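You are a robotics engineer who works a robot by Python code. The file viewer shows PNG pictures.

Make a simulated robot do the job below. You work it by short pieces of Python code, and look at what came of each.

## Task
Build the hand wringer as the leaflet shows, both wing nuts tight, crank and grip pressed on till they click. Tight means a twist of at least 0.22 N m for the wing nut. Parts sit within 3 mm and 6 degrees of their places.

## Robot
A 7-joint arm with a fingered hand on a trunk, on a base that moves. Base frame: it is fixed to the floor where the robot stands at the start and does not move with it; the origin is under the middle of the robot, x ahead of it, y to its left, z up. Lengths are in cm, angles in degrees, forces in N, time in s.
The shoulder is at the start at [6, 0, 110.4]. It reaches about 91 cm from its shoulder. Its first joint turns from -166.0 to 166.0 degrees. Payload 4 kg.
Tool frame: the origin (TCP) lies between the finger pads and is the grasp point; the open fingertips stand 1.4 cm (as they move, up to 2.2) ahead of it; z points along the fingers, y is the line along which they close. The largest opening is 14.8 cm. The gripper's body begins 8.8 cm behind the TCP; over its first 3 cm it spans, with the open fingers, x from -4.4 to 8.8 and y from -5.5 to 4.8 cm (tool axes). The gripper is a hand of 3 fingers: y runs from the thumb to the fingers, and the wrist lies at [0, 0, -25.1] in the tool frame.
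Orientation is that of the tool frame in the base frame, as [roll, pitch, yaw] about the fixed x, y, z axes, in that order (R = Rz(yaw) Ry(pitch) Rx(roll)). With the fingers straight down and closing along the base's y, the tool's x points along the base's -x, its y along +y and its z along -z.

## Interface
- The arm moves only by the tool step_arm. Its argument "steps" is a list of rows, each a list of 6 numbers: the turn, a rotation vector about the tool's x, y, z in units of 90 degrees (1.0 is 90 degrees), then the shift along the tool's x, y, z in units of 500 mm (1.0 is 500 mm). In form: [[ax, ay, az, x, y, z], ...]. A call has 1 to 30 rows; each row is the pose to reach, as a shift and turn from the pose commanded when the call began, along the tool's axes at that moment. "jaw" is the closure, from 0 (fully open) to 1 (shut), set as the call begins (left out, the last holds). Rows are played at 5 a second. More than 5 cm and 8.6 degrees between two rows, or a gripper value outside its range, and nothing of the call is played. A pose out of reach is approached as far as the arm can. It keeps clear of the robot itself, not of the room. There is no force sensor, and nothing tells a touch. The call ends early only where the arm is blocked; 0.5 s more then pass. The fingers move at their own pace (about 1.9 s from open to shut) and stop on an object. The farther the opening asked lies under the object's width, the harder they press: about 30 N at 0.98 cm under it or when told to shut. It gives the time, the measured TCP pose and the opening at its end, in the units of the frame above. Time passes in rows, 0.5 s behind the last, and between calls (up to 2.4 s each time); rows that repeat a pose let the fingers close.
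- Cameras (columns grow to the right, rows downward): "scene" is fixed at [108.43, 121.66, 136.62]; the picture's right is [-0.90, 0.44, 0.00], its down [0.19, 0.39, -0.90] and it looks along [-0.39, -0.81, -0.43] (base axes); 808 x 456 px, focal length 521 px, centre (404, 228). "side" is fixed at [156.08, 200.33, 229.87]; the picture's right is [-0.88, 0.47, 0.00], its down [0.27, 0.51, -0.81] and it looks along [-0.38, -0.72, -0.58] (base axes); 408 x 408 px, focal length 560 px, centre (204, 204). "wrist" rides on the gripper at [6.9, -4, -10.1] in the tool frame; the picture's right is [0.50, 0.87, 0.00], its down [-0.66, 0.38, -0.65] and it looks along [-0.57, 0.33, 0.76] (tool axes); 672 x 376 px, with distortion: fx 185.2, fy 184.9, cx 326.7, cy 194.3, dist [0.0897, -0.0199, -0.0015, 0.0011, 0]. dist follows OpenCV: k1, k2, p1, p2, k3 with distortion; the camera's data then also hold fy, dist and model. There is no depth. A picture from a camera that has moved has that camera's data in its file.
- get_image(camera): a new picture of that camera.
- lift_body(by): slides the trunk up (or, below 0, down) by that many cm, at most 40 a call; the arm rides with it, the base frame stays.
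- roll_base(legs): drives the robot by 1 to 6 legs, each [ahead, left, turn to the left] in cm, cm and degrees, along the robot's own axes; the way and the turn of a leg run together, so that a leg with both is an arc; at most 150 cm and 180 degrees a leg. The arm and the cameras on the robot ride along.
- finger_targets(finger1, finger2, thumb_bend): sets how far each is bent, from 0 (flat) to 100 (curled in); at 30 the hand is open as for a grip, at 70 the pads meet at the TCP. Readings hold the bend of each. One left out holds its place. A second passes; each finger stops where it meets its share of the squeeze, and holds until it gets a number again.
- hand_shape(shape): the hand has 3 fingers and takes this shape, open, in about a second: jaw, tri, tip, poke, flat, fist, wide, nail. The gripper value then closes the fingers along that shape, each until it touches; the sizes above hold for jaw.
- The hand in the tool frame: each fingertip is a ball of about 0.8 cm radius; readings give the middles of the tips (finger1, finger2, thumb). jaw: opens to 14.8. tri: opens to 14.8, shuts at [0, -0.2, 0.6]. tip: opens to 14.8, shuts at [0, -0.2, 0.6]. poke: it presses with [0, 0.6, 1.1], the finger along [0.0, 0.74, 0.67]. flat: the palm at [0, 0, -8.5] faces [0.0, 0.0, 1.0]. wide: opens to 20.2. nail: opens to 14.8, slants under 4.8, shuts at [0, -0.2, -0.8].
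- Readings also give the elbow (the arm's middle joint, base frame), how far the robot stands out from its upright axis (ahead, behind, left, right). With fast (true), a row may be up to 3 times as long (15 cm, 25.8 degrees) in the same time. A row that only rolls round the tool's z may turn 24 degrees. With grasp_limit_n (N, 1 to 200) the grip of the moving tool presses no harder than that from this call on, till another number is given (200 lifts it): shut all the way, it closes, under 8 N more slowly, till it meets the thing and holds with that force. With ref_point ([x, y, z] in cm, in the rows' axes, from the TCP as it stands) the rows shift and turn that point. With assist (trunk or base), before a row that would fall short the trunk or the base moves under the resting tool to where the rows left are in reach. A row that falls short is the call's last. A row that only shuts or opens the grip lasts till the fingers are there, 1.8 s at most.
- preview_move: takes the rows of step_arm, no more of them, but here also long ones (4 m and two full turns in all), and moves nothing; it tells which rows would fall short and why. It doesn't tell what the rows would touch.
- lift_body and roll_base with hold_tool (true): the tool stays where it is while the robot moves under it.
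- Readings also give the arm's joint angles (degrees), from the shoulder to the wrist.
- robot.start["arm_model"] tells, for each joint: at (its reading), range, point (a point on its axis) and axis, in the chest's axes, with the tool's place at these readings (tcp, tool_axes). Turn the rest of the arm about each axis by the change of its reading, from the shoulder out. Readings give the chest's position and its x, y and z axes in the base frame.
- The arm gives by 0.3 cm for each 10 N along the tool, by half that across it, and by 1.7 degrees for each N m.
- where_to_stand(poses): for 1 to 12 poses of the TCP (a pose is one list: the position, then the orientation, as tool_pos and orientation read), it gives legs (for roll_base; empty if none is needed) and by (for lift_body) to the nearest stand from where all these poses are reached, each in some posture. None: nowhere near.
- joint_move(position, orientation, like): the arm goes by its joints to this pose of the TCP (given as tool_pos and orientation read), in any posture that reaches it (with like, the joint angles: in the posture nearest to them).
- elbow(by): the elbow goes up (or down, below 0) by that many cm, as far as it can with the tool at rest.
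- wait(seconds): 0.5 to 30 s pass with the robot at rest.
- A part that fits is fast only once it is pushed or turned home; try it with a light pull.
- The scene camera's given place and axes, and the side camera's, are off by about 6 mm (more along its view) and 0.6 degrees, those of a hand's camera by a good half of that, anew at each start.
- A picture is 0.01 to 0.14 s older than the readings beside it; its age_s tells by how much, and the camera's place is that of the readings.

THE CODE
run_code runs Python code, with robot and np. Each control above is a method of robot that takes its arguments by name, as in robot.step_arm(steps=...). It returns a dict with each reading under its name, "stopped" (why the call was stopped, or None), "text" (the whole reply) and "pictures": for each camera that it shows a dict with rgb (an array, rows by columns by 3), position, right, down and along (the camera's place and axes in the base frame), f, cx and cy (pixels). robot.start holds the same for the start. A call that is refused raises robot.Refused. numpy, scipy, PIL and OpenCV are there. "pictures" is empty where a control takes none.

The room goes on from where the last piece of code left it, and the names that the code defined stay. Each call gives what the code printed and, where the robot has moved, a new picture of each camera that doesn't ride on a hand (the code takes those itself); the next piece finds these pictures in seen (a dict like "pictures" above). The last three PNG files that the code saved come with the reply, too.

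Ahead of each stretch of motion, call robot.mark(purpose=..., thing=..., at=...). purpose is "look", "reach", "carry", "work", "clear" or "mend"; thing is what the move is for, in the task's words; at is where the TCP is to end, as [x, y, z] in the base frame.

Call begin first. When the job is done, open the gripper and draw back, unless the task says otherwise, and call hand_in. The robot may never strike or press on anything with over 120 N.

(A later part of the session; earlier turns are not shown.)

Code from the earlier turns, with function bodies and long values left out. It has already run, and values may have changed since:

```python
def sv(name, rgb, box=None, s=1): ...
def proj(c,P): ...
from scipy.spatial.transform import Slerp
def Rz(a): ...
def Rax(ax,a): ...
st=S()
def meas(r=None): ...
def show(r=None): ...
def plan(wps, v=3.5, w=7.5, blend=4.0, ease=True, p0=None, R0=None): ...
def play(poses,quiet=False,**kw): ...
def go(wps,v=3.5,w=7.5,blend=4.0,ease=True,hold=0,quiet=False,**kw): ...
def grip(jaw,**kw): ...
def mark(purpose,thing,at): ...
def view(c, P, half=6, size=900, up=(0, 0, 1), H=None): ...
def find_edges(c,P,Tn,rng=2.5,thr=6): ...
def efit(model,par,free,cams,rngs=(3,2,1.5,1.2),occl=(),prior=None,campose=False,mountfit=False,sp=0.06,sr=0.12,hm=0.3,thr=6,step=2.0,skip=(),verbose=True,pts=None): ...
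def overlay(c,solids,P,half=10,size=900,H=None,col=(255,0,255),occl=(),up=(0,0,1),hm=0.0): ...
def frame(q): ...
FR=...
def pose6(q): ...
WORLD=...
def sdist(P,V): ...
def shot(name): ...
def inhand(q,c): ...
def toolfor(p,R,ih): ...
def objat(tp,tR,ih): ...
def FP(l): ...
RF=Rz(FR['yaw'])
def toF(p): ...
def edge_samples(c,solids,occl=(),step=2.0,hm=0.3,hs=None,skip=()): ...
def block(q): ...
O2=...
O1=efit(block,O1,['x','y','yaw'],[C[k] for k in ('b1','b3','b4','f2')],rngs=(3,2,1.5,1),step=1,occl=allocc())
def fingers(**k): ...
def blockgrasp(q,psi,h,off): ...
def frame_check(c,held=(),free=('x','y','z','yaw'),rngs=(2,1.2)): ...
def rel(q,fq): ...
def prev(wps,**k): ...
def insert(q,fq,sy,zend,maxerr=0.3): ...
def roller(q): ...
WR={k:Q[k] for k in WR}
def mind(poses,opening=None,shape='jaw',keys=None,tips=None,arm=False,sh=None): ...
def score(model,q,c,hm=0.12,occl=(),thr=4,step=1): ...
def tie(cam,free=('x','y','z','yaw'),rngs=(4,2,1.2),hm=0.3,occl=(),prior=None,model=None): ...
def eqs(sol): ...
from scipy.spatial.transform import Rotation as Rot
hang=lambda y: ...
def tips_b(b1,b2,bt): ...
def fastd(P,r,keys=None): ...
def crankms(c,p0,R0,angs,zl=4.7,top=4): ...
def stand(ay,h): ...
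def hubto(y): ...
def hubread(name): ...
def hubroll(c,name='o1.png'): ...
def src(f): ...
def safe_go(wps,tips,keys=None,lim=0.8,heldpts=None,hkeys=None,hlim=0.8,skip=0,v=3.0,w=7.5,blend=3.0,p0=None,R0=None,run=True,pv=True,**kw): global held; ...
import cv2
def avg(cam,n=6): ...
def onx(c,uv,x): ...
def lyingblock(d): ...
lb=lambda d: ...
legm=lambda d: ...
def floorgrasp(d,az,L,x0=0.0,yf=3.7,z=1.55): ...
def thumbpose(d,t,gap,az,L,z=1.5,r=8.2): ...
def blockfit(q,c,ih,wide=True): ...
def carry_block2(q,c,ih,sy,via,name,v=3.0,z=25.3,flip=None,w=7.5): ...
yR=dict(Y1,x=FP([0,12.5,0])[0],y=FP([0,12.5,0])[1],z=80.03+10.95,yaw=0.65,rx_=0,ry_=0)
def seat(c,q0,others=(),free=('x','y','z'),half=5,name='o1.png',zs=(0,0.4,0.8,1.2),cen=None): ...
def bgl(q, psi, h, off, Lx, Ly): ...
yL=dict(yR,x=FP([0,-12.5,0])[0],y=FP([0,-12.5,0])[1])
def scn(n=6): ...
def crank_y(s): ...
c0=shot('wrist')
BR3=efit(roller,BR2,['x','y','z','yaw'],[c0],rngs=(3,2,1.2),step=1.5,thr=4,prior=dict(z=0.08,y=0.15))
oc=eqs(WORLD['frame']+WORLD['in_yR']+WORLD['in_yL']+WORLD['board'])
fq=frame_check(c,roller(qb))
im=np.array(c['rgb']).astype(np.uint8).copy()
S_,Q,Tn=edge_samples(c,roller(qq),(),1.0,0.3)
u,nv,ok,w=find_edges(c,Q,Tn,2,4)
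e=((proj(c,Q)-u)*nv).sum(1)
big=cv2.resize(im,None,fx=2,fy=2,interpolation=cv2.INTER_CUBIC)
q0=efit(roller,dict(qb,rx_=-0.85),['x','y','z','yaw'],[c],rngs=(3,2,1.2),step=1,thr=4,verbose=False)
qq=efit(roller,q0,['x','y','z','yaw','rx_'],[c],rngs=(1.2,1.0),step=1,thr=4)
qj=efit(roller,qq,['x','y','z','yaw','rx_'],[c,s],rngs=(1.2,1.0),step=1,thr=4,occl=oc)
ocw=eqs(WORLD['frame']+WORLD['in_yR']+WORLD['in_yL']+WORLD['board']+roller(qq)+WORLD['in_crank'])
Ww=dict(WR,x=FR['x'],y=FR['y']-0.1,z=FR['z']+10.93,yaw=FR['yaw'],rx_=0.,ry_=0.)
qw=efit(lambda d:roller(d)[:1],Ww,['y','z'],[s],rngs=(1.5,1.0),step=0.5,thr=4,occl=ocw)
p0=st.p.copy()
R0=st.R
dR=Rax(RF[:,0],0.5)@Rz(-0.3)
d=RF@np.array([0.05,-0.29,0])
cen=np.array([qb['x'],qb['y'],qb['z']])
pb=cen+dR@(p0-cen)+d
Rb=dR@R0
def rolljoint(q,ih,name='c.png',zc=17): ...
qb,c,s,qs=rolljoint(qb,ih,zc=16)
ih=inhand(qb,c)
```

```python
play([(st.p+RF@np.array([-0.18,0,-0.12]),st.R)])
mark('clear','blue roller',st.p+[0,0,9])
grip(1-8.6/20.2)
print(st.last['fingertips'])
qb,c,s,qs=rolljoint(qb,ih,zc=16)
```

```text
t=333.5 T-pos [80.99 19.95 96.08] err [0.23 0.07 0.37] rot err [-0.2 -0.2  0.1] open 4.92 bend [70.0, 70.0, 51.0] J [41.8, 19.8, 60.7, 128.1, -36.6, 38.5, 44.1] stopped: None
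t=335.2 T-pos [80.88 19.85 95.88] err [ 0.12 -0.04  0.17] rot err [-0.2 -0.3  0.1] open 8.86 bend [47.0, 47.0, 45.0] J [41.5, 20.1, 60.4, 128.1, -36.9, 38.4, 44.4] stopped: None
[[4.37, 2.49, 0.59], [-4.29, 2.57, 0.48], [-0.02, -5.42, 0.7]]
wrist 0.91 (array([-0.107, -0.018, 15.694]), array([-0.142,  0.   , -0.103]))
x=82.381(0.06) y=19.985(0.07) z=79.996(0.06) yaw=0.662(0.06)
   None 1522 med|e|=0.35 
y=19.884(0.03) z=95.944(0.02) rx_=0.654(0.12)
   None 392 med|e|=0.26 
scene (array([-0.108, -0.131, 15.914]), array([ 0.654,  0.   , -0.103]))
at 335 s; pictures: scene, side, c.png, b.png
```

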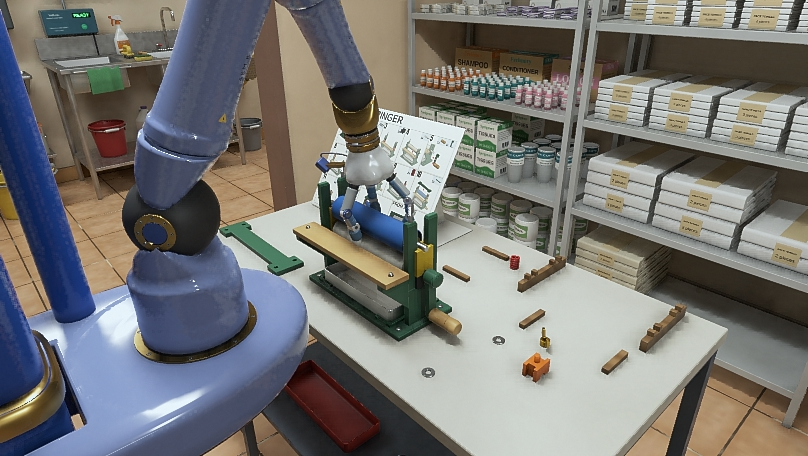

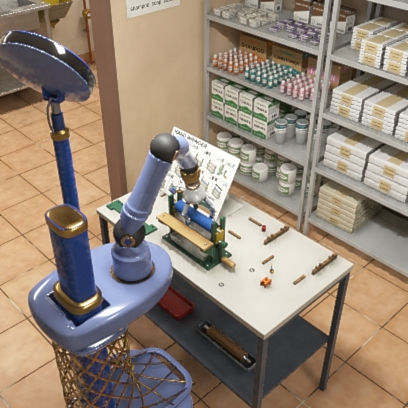

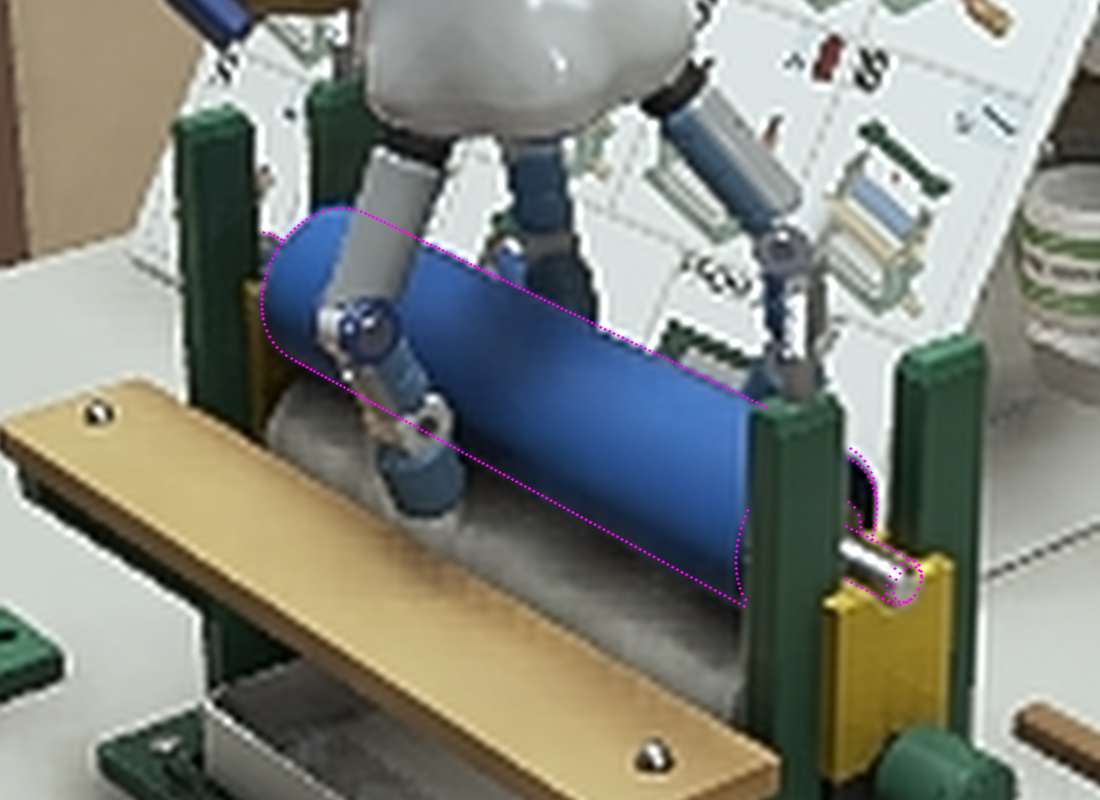

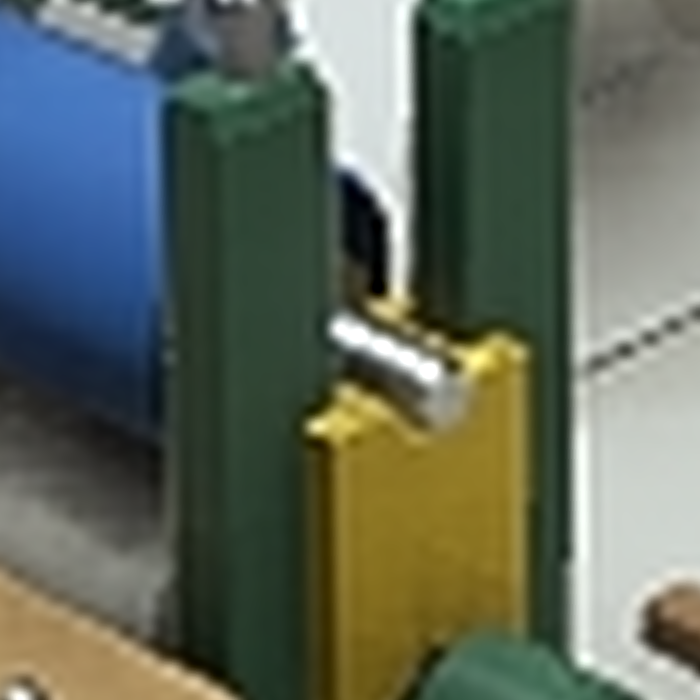

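```python
qB=dict(qb,x=FP([-0.05,-0.05,15.73])[0],y=FP([-0.05,-0.05,15.73])[1],z=FR['z']+15.73,yaw=FR['yaw'],rx_=0.)
WORLD['in_blue']=roller(qB)
print(O1,O2,yR,yL)
```

```text
{'L': 1.89, 'W': 1.28, 'cw': 0.68, 'wl': 1.18, 'g': 0.67, 'z': 80.0, 'kind': 'o', 'H': 2.4, 'pr': np.float64(0.5293048861146402), 'ph': np.float64(1.2035830280402302), 'x': np.float64(77.84062319409016), 'y': np.float64(54.643336989692166), 'yaw': np.float64(3.860859124102047)} {'L': 1.89, 'W': 1.28, 'cw': 0.68, 'wl': 1.18, 'g': 0.67, 'z': 80.0, 'kind': 'o', 'H': 2.4, 'pr': np.float64(0.5293048861146402), 'ph': np.float64(1.2035830280402302), 'x': np.float64(71.02302116331408), 'y': np.float64(4.922629085206422), 'yaw': np.float64(84.94059684006454)} {'L': 1.89, 'W': 1.28, 'cw': 0.68, 'wl': 1.18, 'g': 0.67, 'z': 90.98, 'kind': 'y', 'H': 4.82, 'x': np.float64(82.27819504005785), 'y': np.float64(32.51619562825287), 'yaw': 0.65, 'rx_': 0, 'ry_': 0} {'L': 1.89, 'W': 1.28, 'cw': 0.68, 'wl': 1.18, 'g': 0.67, 'z': 90.98, 'kind': 'y', 'H': 4.82, 'x': np.float64(82.56180495994215), 'y': np.float64(7.517804371747124), 'yaw': 0.65, 'rx_': 0, 'ry_': 0}
at 335 s; pictures: none, as the robot has not moved
```

```python
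tips=np.array(st.last['fingertips'])
pg,Rg=blockgrasp(O1,O1['yaw'],1.8,1.45)
up=st.p-st.R[:,2]*6
sl=Slerp([0,1],Rot.from_matrix([st.R,Rg]))
wps=[(up,st.R),(np.array([79.0,25,108.3]),sl(0.25).as_matrix()),(np.array([78.0,41,107.5]),sl(0.65).as_matrix()),(pg+[0,-1.5,11],sl(0.97).as_matrix()),(pg+[0,0,4.5],Rg)]
ps=plan(wps,v=4.0,blend=4)
for k in ['frame','in_blue','board','org1','nut1','leaflet']: print(k,mind(ps[2:],tips=tips,keys=[k],arm=True))
print(mind(ps[:3],tips=tips,keys=['in_blue','board','frame']))
prev(wps,v=4.0,blend=4)
```

```text
frame (2.44, 'frame', 'thumbdistal')
in_blue (4.31, 'in_blue', 'thumbdistal')
board (8.62, 'board', 'thumbdistal')
org1 (3.45, 'org1', 'thumbdistal')
nut1 (5.48, 'nut1', 'f1distal')
leaflet (15.86, 'leaflet', 'f1distal')
(0.72, 'in_blue', 'thumbdistal')
every row is in reach
at 335 s; pictures: scene, side
```

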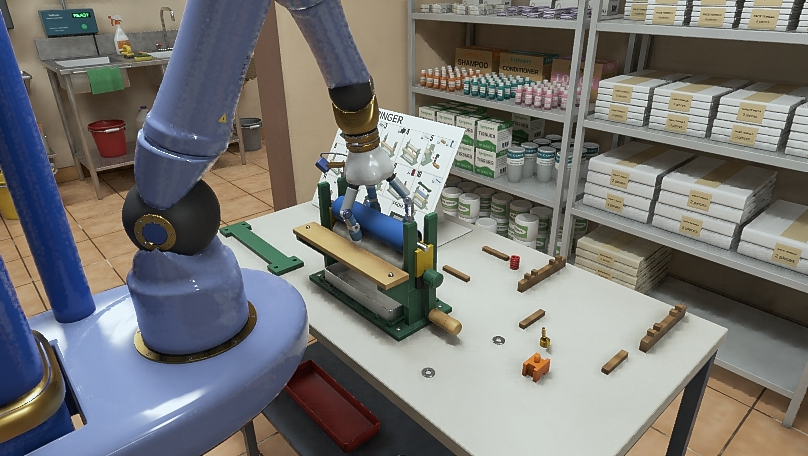

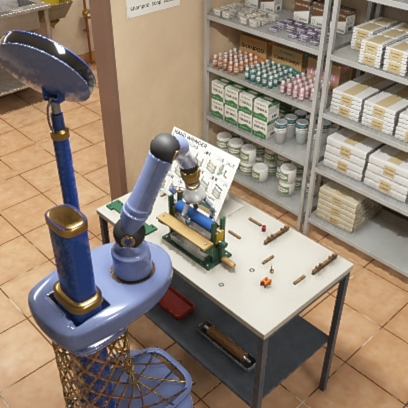

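```python
wps[1]=(np.array([78.6,24.5,109.0]),wps[1][1]); wps[2]=(np.array([77.5,42,108.3]),wps[2][1])
mark('reach','orange block',pg)
safe_go(wps,tips,lim=0.6,v=4.0,blend=4)
fingers(finger1=64,finger2=64,thumb_bend=52)
c=shot('wrist')
q=efit(block,O1,['x','y','yaw'],[c],rngs=(6,4,2,1.2),step=1,thr=4,hm=0.1)
sv('a.png',overlay(c,block(q),[q['x'],q['y'],81.5],5,900,hm=0.1)['rgb'])
sv('b.png',c['rgb'][::-1,::-1],s=2)
```

```text
17 rows; hand (0.72, 'in_blue', 'thumbdistal') held None
every row is in reach
t=339.1 T-pos [77.84 55.98 87.03] err [ 0.1  -0.11  0.13] rot err [-0.6 -0.2  0. ] open 8.56 bend [47.0, 47.0, 47.0] J [60.0, 47.4, 33.7, 93.3, -32.0, 49.7, 72.5] stopped: None
t=340.3 T-pos [77.82 56.   87.  ] err [ 0.07 -0.09  0.1 ] rot err [-0.4 -0.2  0.1] open 3.9 bend [63.0, 63.0, 52.0] J [59.9, 47.4, 33.6, 93.4, -32.0, 49.6, 72.5] stopped: None
[[1.74, 1.02, 0.62], [-1.79, 1.01, 0.54], [0.0, -4.09, 0.65]]
x=77.780(0.01) y=54.617(0.01) yaw=2.489(0.29)
   wrist 305 med|e|=0.15
at 340 s; pictures: scene, side, a.png, b.png
```

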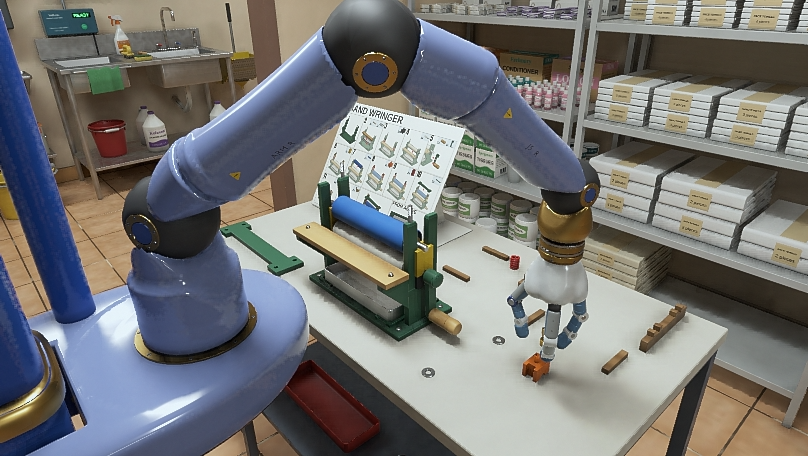

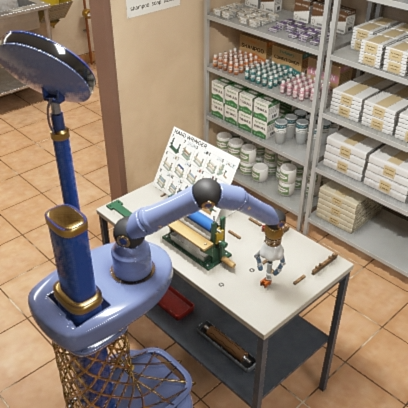

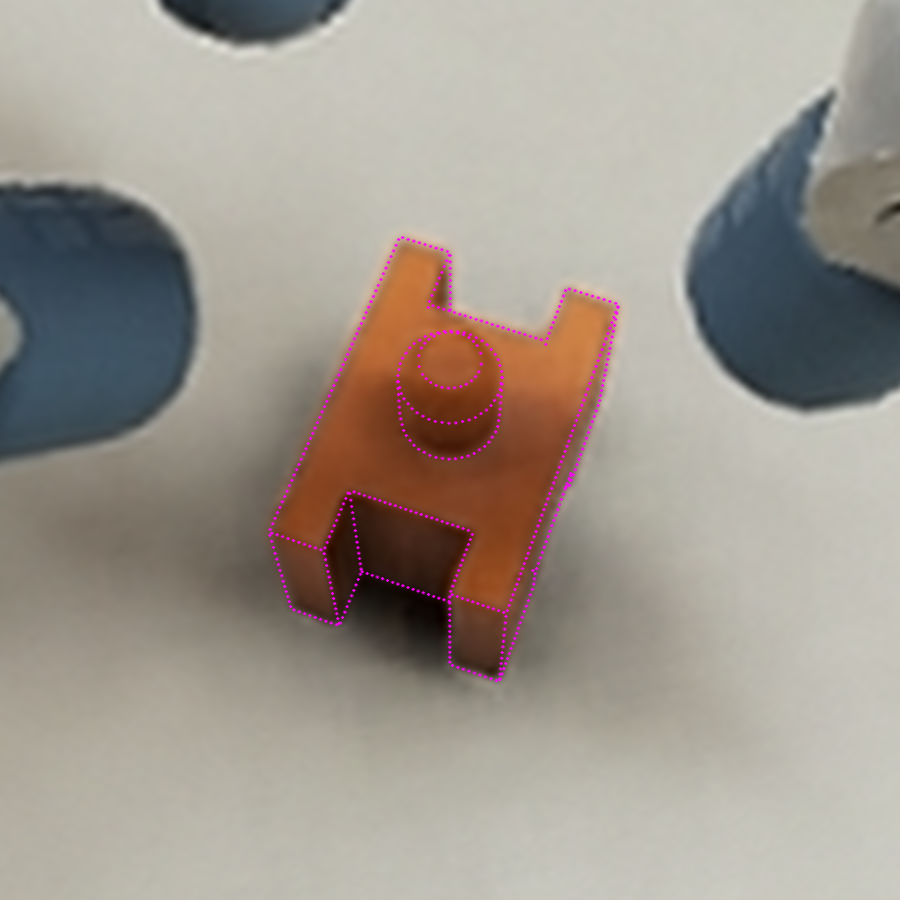

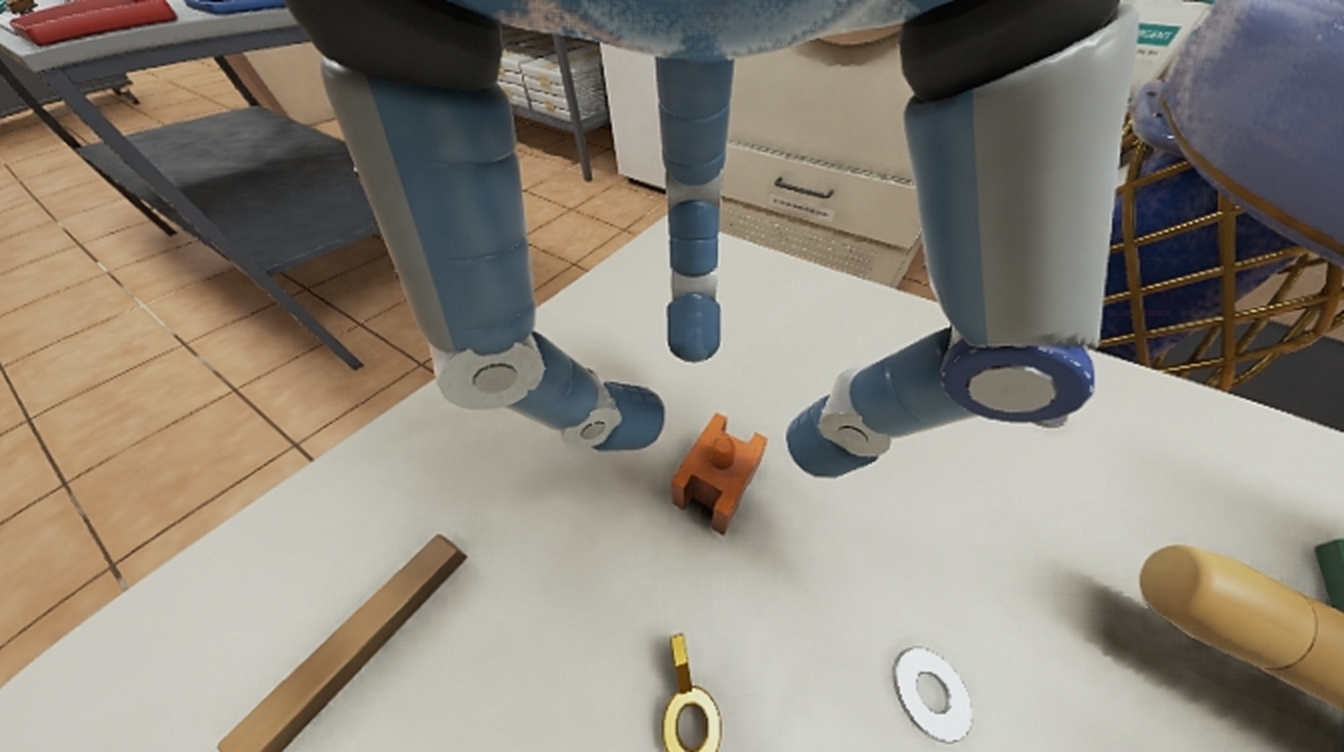

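```python
cN1a=c; O1=q
def pickblock(q,psi,h=1.75,off=1.45,lift=3.5):
    pg,Rg=blockgrasp(q,psi,h,off); e=meas()[0]-st.p
    tips=np.array(st.last['fingertips'])
    print('clear',mind([(pg,Rg)],tips=tips,keys=['table']), np.min([sdist(np.array(tips)@Rg.T+pg,V) for V in block(q)],0).round(2)-0.8)
    go([(pg-e*[0.8,0.8,0.8],Rg)],v=1.6,grasp_limit_n=16)
    fingers(finger1=70,finger2=70,thumb_bend=66)
    st.last=robot.wait(seconds=0.5); show(); print(st.last['fingertips'])
    c0=shot('wrist'); ih=inhand(q,c0)
    return c0,ih
c0,ih=pickblock(O1,O1['yaw'])
q,ih=blockfit(O1,c0,ih)
sv('a.png',overlay(c0,block(q),[q['x'],q['y'],81.5],4,900,hm=0.1)['rgb'])
```

```text
clear (0.88, 'table', 'thumbdistal') [0.39 0.38 0.56]
t=341.8 T-pos [77.8  56.06 82.39] err [ 0.14 -0.08  0.12] rot err [-0.1  0.2  0.5] open 3.85 bend [64.0, 64.0, 52.0] J [58.3, 52.4, 31.1, 93.2, -35.4, 44.6, 75.8] stopped: None
t=343.1 T-pos [77.72 56.08 82.36] err [ 0.06 -0.06  0.09] rot err [-0.2  0.2  0.5] open 2.27 bend [68.0, 68.0, 62.0] J [58.3, 52.4, 31.2, 93.2, -35.3, 44.7, 75.7] stopped: None
[[0.79, 0.63, 0.67], [-0.79, 0.59, 0.7], [0.03, -2.99, 1.03]]
t=343.6 T-pos [77.72 56.11 82.4 ] err [ 0.06 -0.03  0.13] rot err [-0.2  0.2  0.5] open 2.22 bend [69.0, 69.0, 62.0] J [58.4, 52.4, 31.2, 93.2, -35.2, 44.8, 75.6] stopped: None
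[[0.88, 0.41, 0.6], [-0.81, 0.42, 0.66], [-0.09, -3.23, 0.99]]
0.45 {'x': 0.08, 'y': 0.09, 'z': 0.08, 'a': 4.43, 'b': 0.74, 'g': 0.59}
0.45 {'x': 0.08, 'y': 0.09, 'z': 0.08, 'a': 4.47, 'b': 0.75, 'g': 0.59}
0.45 {'x': 0.08, 'y': 0.09, 'z': 0.08, 'a': 4.45, 'b': 0.75, 'g': 0.59}
x=0.081(0.03) y=0.091(0.01) z=0.078(0.04) a=4.429(0.39) b=0.602(0.52) g=0.595(0.22)
   wrist 374 med|e|=0.23 
in hand [-0.06 -1.28  2.31] [-175.4   -0.5  179.9]
at 344 s; pictures: scene, side, a.png
```

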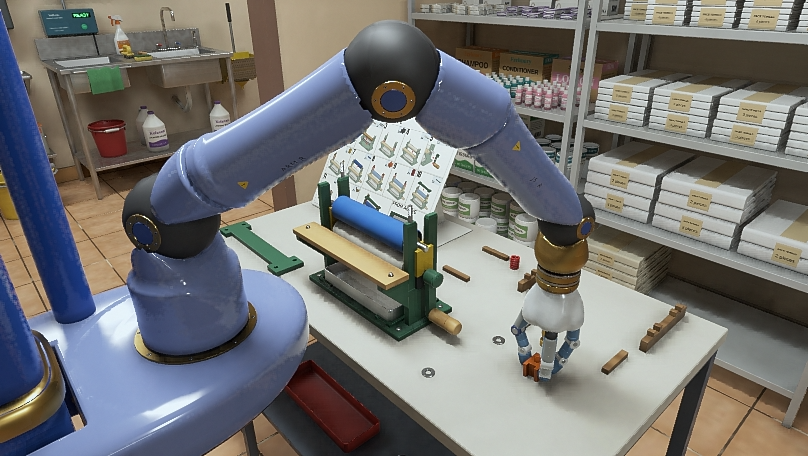

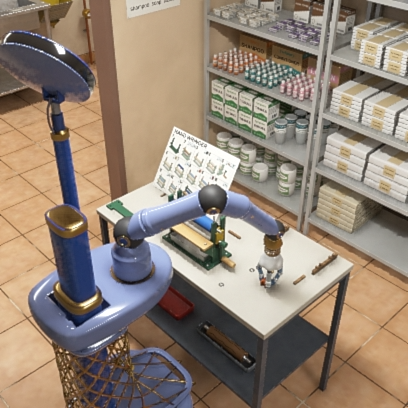

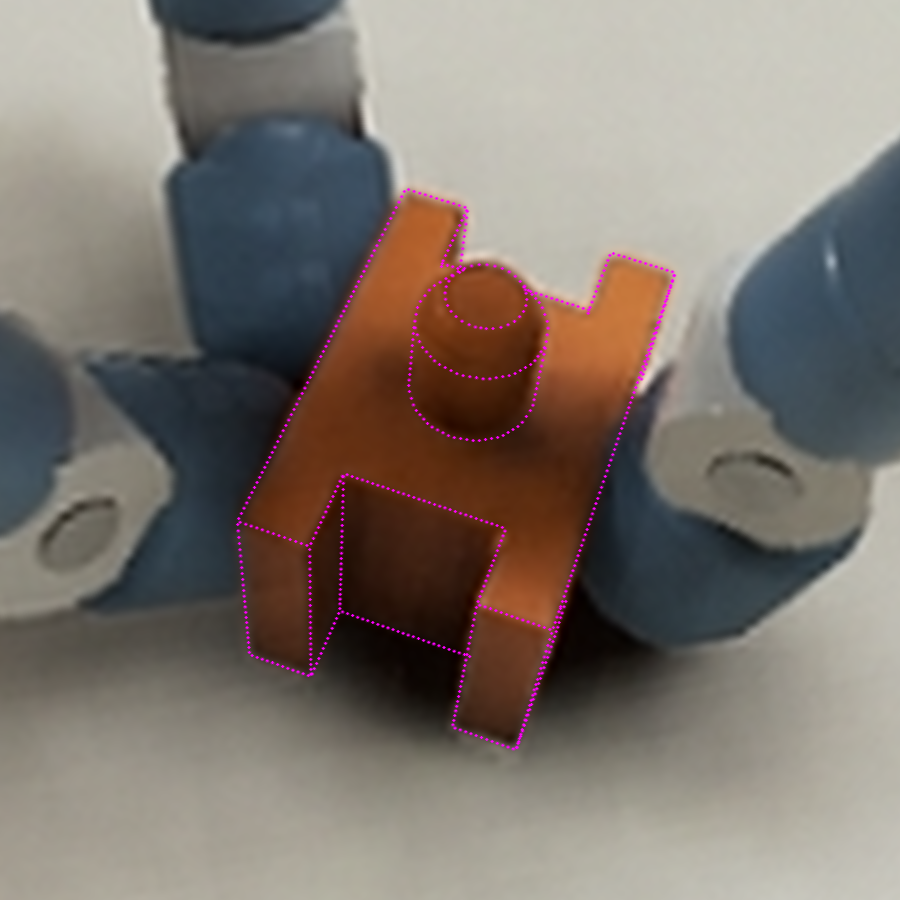

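```python
WORLD.pop('org1',None)
mark('carry','orange block',FP([0,13.9,19.8]))
go([(st.p+[0,0,3.5],st.R)],v=2.0); print(st.last['fingertips'])
c=shot('wrist'); q,ih=blockfit(q,c,ih,wide=False); cN1b=c
sv('b.png',overlay(c,block(q),pose6(q)[0]+[0,0,1.5],4,700,hm=0.1)['rgb'])
if abs(ih[0][2]-2.3)<0.35 and abs(ih[0][1]+1.3)<0.5:
    r_=carry_block2(q,c,ih,1,[([79.5,50,101],st.R),([81.5,41,110.3],None)],'wrist',v=3.2)
    if r_: q,c,ih,fq=r_
```

```text
t=344.3 T-pos [77.77 56.   85.79] err [ 0.11 -0.14  0.02] rot err [-0.   0.2  0.5] open 2.22 bend [69.0, 69.0, 62.0] J [59.2, 48.5, 32.7, 93.5, -32.7, 48.0, 74.1] stopped: None
[[0.88, 0.41, 0.6], [-0.81, 0.42, 0.66], [-0.09, -3.23, 0.99]]
0.51 {'x': 0.04, 'y': -0.04, 'z': -0.07, 'a': 0.76, 'b': 0.68, 'g': -0.51}
0.51 {'x': 0.04, 'y': -0.04, 'z': -0.07, 'a': 0.75, 'b': 0.67, 'g': -0.52}
0.51 {'x': 0.05, 'y': -0.04, 'z': -0.08, 'a': 0.88, 'b': 0.74, 'g': -0.44}
x=0.038(0.03) y=-0.040(0.01) z=-0.067(0.04) a=0.699(0.32) b=0.531(0.57) g=-0.522(0.22)
   wrist 386 med|e|=0.19 
in hand [-0.09 -1.3   2.38] [-174.7   -1.  -179.6]
14 rows; hand (2.62, 'frame', 'f2distal') held (1.33, 'frame', 13)
every row is in reach
t=347.6 T-pos [ 82.13  34.02 107.75] err [ 0.01 -0.01  0.17] rot err [-0.3 -0.3  0.2] open 2.22 bend [70.0, 69.0, 62.0] J [64.0, 10.8, 53.7, 108.9, -3.8, 67.3, 79.6] stopped: None
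[[0.88, 0.41, 0.6], [-0.81, 0.5, 0.61], [-0.09, -3.23, 0.99]]
0.51 {'x': -0.0, 'y': -0.0, 'z': -0.0, 'a': 0.44, 'b': -0.38, 'g': -0.03}
0.51 {'x': -0.0, 'y': -0.0, 'z': -0.0, 'a': 0.47, 'b': -0.38, 'g': -0.03}
0.51 {'x': -0.0, 'y': -0.0, 'z': -0.0, 'a': 0.45, 'b': -0.38, 'g': -0.03}
x=-0.005(0.02) y=-0.000(0.01) z=0.003(0.04) a=0.464(0.39) b=-0.511(0.49) g=-0.017(0.26)
   wrist 355 med|e|=0.20 
in hand [-0.09 -1.29  2.38] [-174.2   -0.5 -179.6]
x=82.263(0.02) y=20.061(0.01) z=80.106(0.06) yaw=0.582(0.10)
   wrist 251 med|e|=0.18 
(array([ 0.194, 12.521, 25.314]), array([ 0.229, -0.892,  0.255]))
at 348 s; pictures: scene, side, b.png, a.png
```

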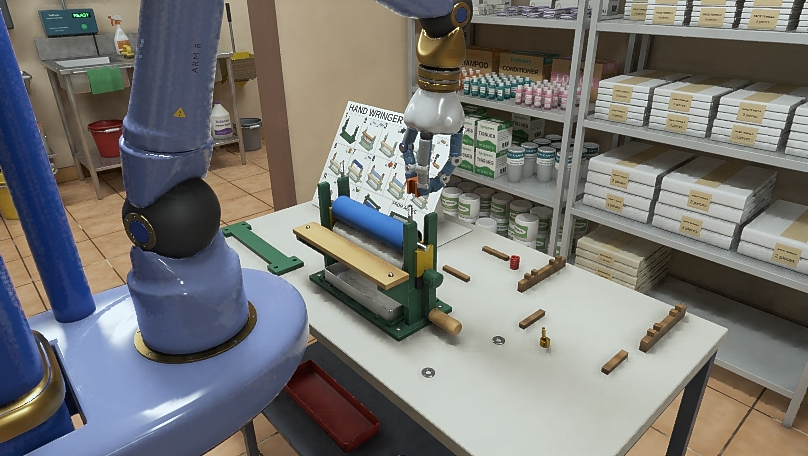

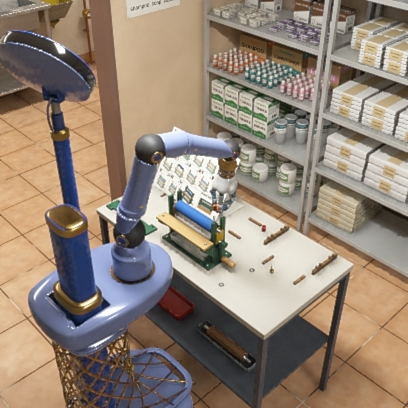

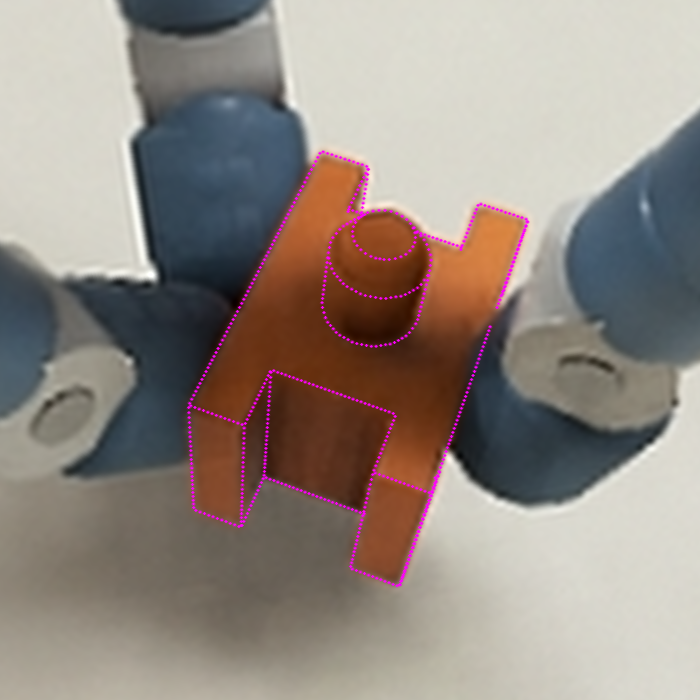

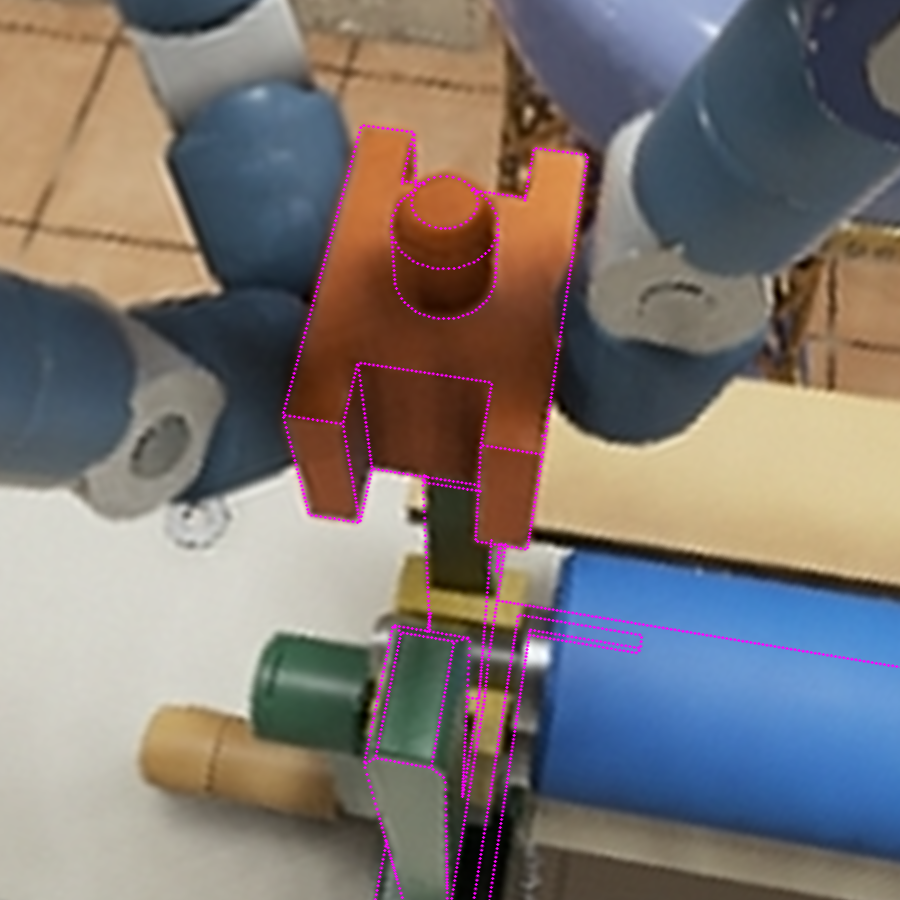

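```python
oc=eqs(block(q)+frame(fq))
off=np.array([fq[k]-FR[k] for k in 'xyz'])
q0=dict(qB,x=qB['x']+off[0],y=qB['y']+off[1],z=qB['z']+off[2])
qq=efit(lambda d:roller(d)[:1],q0,['x','y'],[c],rngs=(3,2,1.2),step=1,thr=4,occl=oc); print(rel(qq,fq))
sv('b.png',overlay(c,roller(qq),FP([0,11,16]),3.5,800,occl=oc)['rgb'])
tips=np.array(st.last['fingertips'])
for zb in (17.2,17.4,17.6):
    tp,tR=toolfor(FP([0,12.5,zb]),RF,ih)
    print(zb,tp.round(2),[toF(t).round(2) for t in tips@tR.T+tp],mind([(tp,tR)],tips=tips,keys=['in_blue']),mind([(tp,tR)],tips=tips_b(64,64,52),keys=['in_blue']),mind([(tp,tR)],tips=tips,keys=['frame']),mind([(tp,tR)],tips=tips_b(64,64,52),keys=['frame']))
```

```text
x=82.271(0.01) y=19.986(0.01)
   wrist 361 med|e|=0.21 
(array([ 0.007, -0.075, 15.73 ]), array([0.   , 0.   , 0.068]))
17.2 [82.13 34.04 99.46] [array([-1.  , 14.36, 18.79]), array([ 0.69, 14.46, 18.78]), array([-0.  , 10.71, 18.78])] (-0.15, 'in_blue', 'thumbdistal') (0.28, 'in_blue', 'thumbdistal') (0.43, 'frame', 'f1distal') (0.96, 'frame', 'f1distal')
17.4 [82.13 34.04 99.66] [array([-1.  , 14.36, 18.99]), array([ 0.69, 14.46, 18.98]), array([-0.  , 10.71, 18.98])] (-0.0, 'in_blue', 'thumbdistal') (0.48, 'in_blue', 'thumbdistal') (0.43, 'frame', 'f1distal') (0.96, 'frame', 'f1distal')
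17.6 [82.13 34.04 99.86] [array([-1.  , 14.36, 19.19]), array([ 0.69, 14.46, 19.18]), array([-0.  , 10.71, 19.18])] (0.2, 'in_blue', 'thumbdistal') (0.68, 'in_blue', 'thumbdistal') (0.43, 'frame', 'f1distal') (0.96, 'frame', 'f1distal')
at 348 s; pictures: b.png
```

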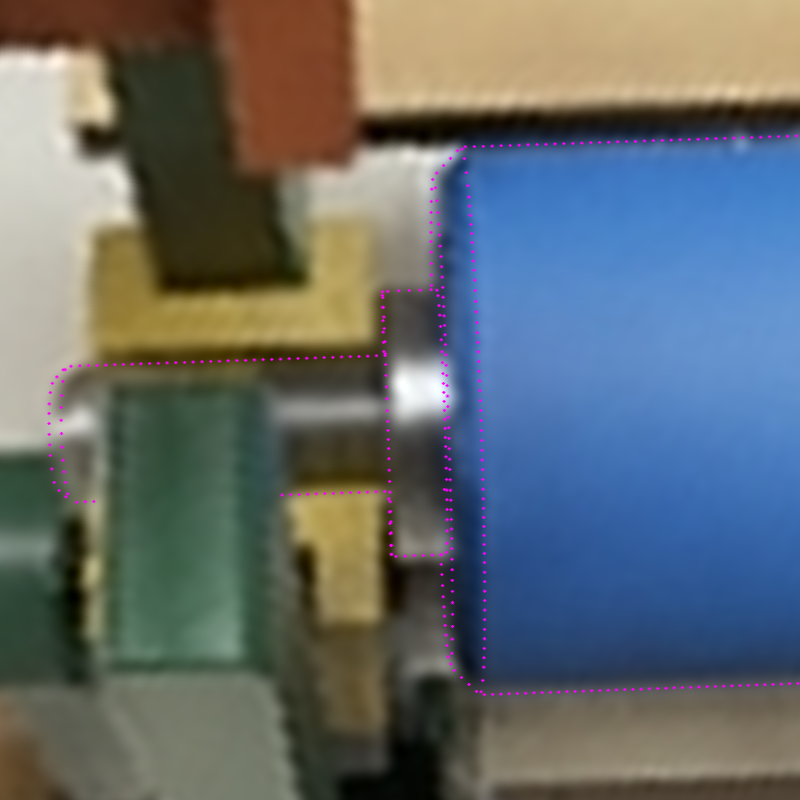

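```python
qB.update(y=FP([0,-0.075,0])[1],x=FP([0,-0.075,0])[0]); WORLD['in_blue']=roller(qB)
ok=insert(q,fq,1,lambda z0: z0+17.7)
c2=shot('wrist'); q2,ih2=blockfit(q,c2,ih,wide=False); fq2=frame_check(c2,block(q2)); print(rel(q2,fq2))
sv('a.png',overlay(c2,block(q2)+frame(fq2),FP([0,12.5,19]),5,900)['rgb'])
```

```text
t=349.3 T-pos [ 82.08  33.93 102.21] err [ 0.11 -0.09  0.15] rot err [-0.4 -0.3  0.5] open 2.22 bend [70.0, 69.0, 61.0] J [61.1, 15.2, 51.0, 115.1, -7.2, 57.0, 81.8] stopped: None
[[0.68, 0.46, 0.64], [-0.81, 0.5, 0.61], [-0.09, -3.23, 0.99]]
t=350.1 T-pos [ 82.02  34.12 100.09] err [0.05 0.11 0.13] rot err [-0.4 -0.3  0.5] open 2.22 bend [70.0, 69.0, 61.0] J [59.4, 17.4, 49.6, 117.0, -9.2, 53.6, 83.3] stopped: None
[[0.68, 0.46, 0.64], [-0.81, 0.5, 0.61], [-0.09, -3.23, 0.99]]
0.33 {'x': -0.01, 'y': -0.03, 'z': 0.07, 'a': 0.45, 'b': 0.26, 'g': 0.04}
0.33 {'x': -0.03, 'y': -0.04, 'z': 0.09, 'a': 0.34, 'b': 0.34, 'g': 0.01}
0.32 {'x': -0.02, 'y': -0.03, 'z': 0.08, 'a': 0.56, 'b': 0.31, 'g': 0.22}
x=0.025(0.04) y=-0.027(0.02) z=0.023(0.05) a=0.270(0.61) b=-0.070(0.57) g=-0.361(0.35)
   wrist 283 med|e|=0.27 
in hand [-0.12 -1.31  2.36] [-173.9   -0.5 -179.2]
x=82.248(0.02) y=20.090(0.01) z=80.152(0.04) yaw=0.495(0.10)
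   wrist 364 med|e|=0.26 
(array([ 0.05 , 12.463, 17.767]), array([ 0.091, -0.044,  0.004]))
at 350 s; pictures: scene, side, a.png
```

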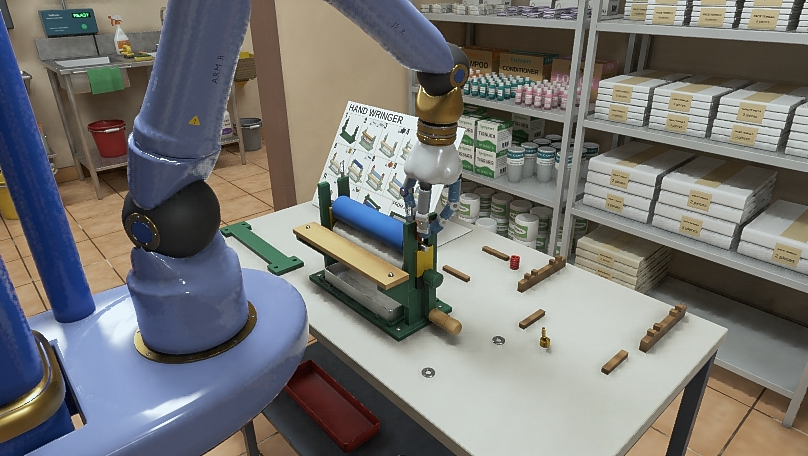

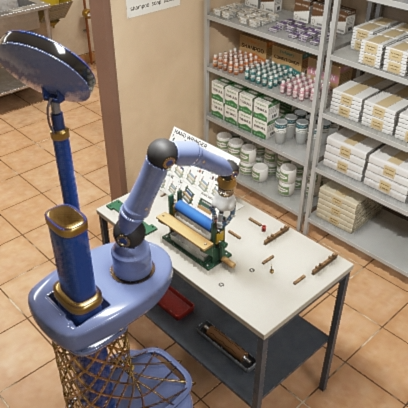

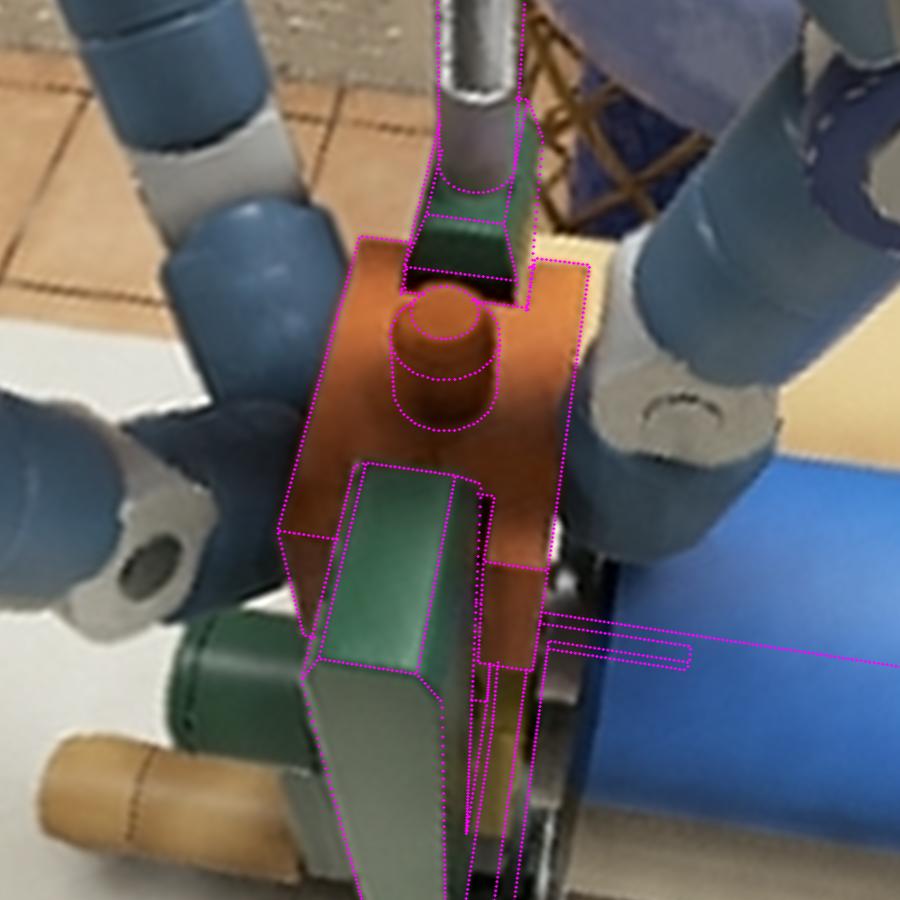

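```python
mark('clear','orange block',st.p+[0,0,8])
fingers(finger1=64,finger2=64,thumb_bend=52)
c=shot('wrist')
pe=FP([0,12.5,15.75]); oR=dict(O1,x=pe[0],y=pe[1],z=pe[2],yaw=FR['yaw'],rx_=0,ry_=0)
qo,fq=seat(c,oR,others=WORLD['in_blue'],name='a.png',zs=(0,0.4,0.9,1.5))
s=scn(); sv('b.png',overlay(s,block(oR),FP([0,12.5,17]),5,800,occl=eqs(WORLD['frame']))['rgb'])
```

```text
t=351.4 T-pos [ 82.   34.1 100.1] err [0.04 0.09 0.14] rot err [-0.4 -0.2  0.4] open 3.9 bend [64.0, 64.0, 52.0] J [59.4, 17.3, 49.6, 117.0, -9.1, 53.5, 83.3] stopped: None
[[1.63, 0.91, 0.67], [-1.77, 0.88, 0.6], [0.03, -4.26, 0.56]]
x=82.226(0.02) y=20.090(0.01) z=80.222(0.03) yaw=0.462(0.09)
   wrist 400 med|e|=0.25 
[(0.5, [0.02, 12.57, 15.6]), (0.5, [0.02, 12.57, 15.6]), (0.28, [0.12, 12.48, 16.05]), (0.26, [-0.04, 12.56, 17.27])]
at 351 s; pictures: scene, side, a.png, b.png
```

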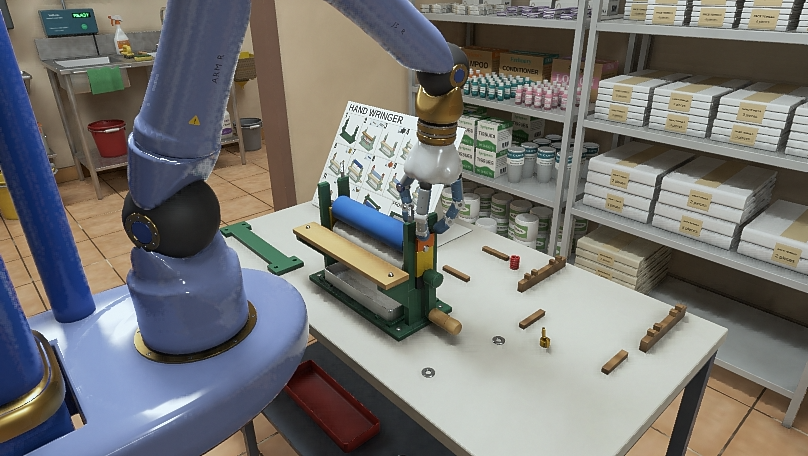

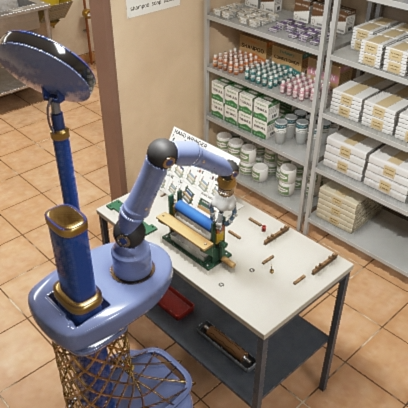

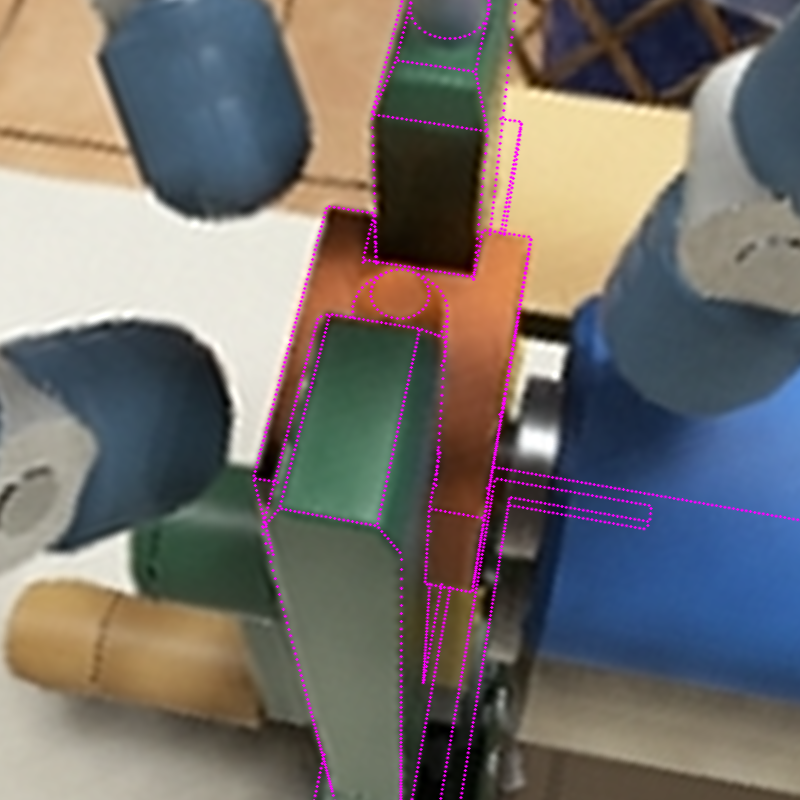

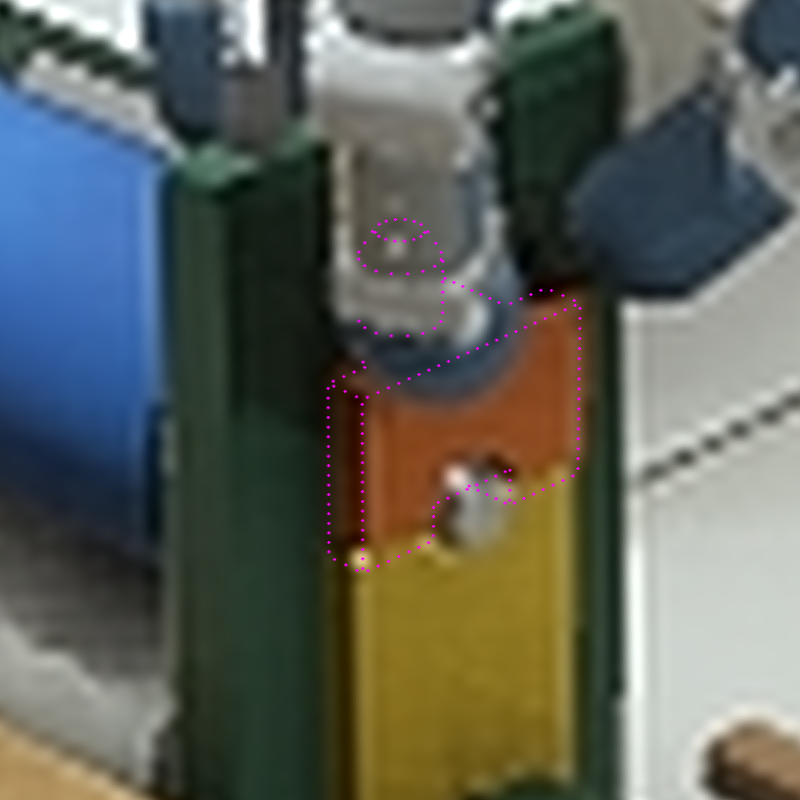

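```python
WORLD['in_oR']=block(oR)
tips=np.array(st.last['fingertips'])
for Lx,Ly in ((0,0),(0,-8),(0,-15),(10,0),(-10,0)):
    pg,Rg=bgl(O2,O2['yaw'],1.75,1.45,Lx,Ly)
    print(Lx,Ly,pg.round(1),(-Rg[:,2]).round(2),[mind([(pg+[0,0,dz],Rg) for dz in (0,2,4,8,12,16,20)],tips=tips,keys=[k],arm=True) for k in ('leaflet','frame','in_blue','table','spr2','nut2')])
print(WORLD['leaflet'][0].round(1))
```

```text
0 0 [69.6  5.1 82.4] [-0. -0.  1.] [(-0.0, 'leaflet', 'palm'), (1.29, 'frame', 'thumbdistal'), (4.85, 'in_blue', 'thumbknuckle'), (0.91, 'table', 'f1distal'), (7.98, 'spr2', 'f2knuckle'), (3.71, 'nut2', 'f2mid')]
0 -8 [69.7  5.  82.6] [ 0.14 -0.01  0.99] [(1.55, 'leaflet', 'palm'), (1.09, 'frame', 'thumbdistal'), (4.31, 'in_blue', 'thumbknuckle'), (0.63, 'table', 'thumbdistal'), (8.24, 'spr2', 'f2knuckle'), (3.65, 'nut2', 'f2mid')]
0 -15 [69.8  5.  82.8] [ 0.26 -0.02  0.97] [(2.06, 'leaflet', 'f2mid'), (0.79, 'frame', 'wrist'), (3.91, 'in_blue', 'thumbknuckle'), (0.29, 'table', 'thumbdistal'), (8.47, 'spr2', 'f2knuckle'), (3.79, 'nut2', 'f2mid')]
10 0 [69.6  5.2 82.4] [0.02 0.17 0.98] [(-0.04, 'leaflet', 'palm'), (1.25, 'frame', 'thumbdistal'), (4.62, 'in_blue', 'thumbknuckle'), (0.67, 'table', 'f2distal'), (6.94, 'spr2', 'f2knuckle'), (3.11, 'nut2', 'f2mid')]
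-10 0 [69.6  4.9 82.4] [-0.02 -0.17  0.98] [(0.2, 'leaflet', 'palm'), (1.3, 'frame', 'thumbdistal'), (5.05, 'in_blue', 'thumbknuckle'), (0.63, 'table', 'f1distal'), (9.1, 'spr2', 'f2knuckle'), (4.2, 'nut2', 'f2mid')]
[[ 66.3  14.   80. ]
 [ 66.9 -28.5  80. ]
 [ 52.   13.8 106.9]
 [ 52.5 -28.5 106.9]
 [ 65.7  14.   80. ]
 [ 66.3 -28.5  80. ]
 [ 51.4  13.8 106.6]
 [ 51.9 -28.5 106.6]]
at 351 s; pictures: none, as the robot has not moved
```

```python
for V in WORLD['leaflet']: print(V.round(1).tolist())
s=scn(); im=np.array(s['rgb']).astype(np.uint8)
v=overlay(s,WORLD['leaflet']+block(O2),[65,5,90],26,1000); sv('a.png',v['rgb'])
sd=avg('side'); 
```

```text
[[66.3, 14.0, 80.0], [66.9, -28.5, 80.0], [52.0, 13.8, 106.9], [52.5, -28.5, 106.9], [65.7, 14.0, 80.0], [66.3, -28.5, 80.0], [51.4, 13.8, 106.6], [51.9, -28.5, 106.6]]
[[47.0, -27.0, 80.0], [47.0, -27.0, 80.4], [47.0, 13.2, 80.0], [47.0, 13.2, 80.4], [66.0, -27.0, 80.0], [66.0, -27.0, 80.4], [66.0, 13.2, 80.0], [66.0, 13.2, 80.4]]
[[49.0, 6.0, 80.0], [49.0, 6.0, 98.0], [49.0, 7.0, 80.0], [49.0, 7.0, 98.0], [66.0, 6.0, 80.0], [66.0, 6.0, 98.0], [66.0, 7.0, 80.0], [66.0, 7.0, 98.0]]
at 351 s; pictures: a.png
```

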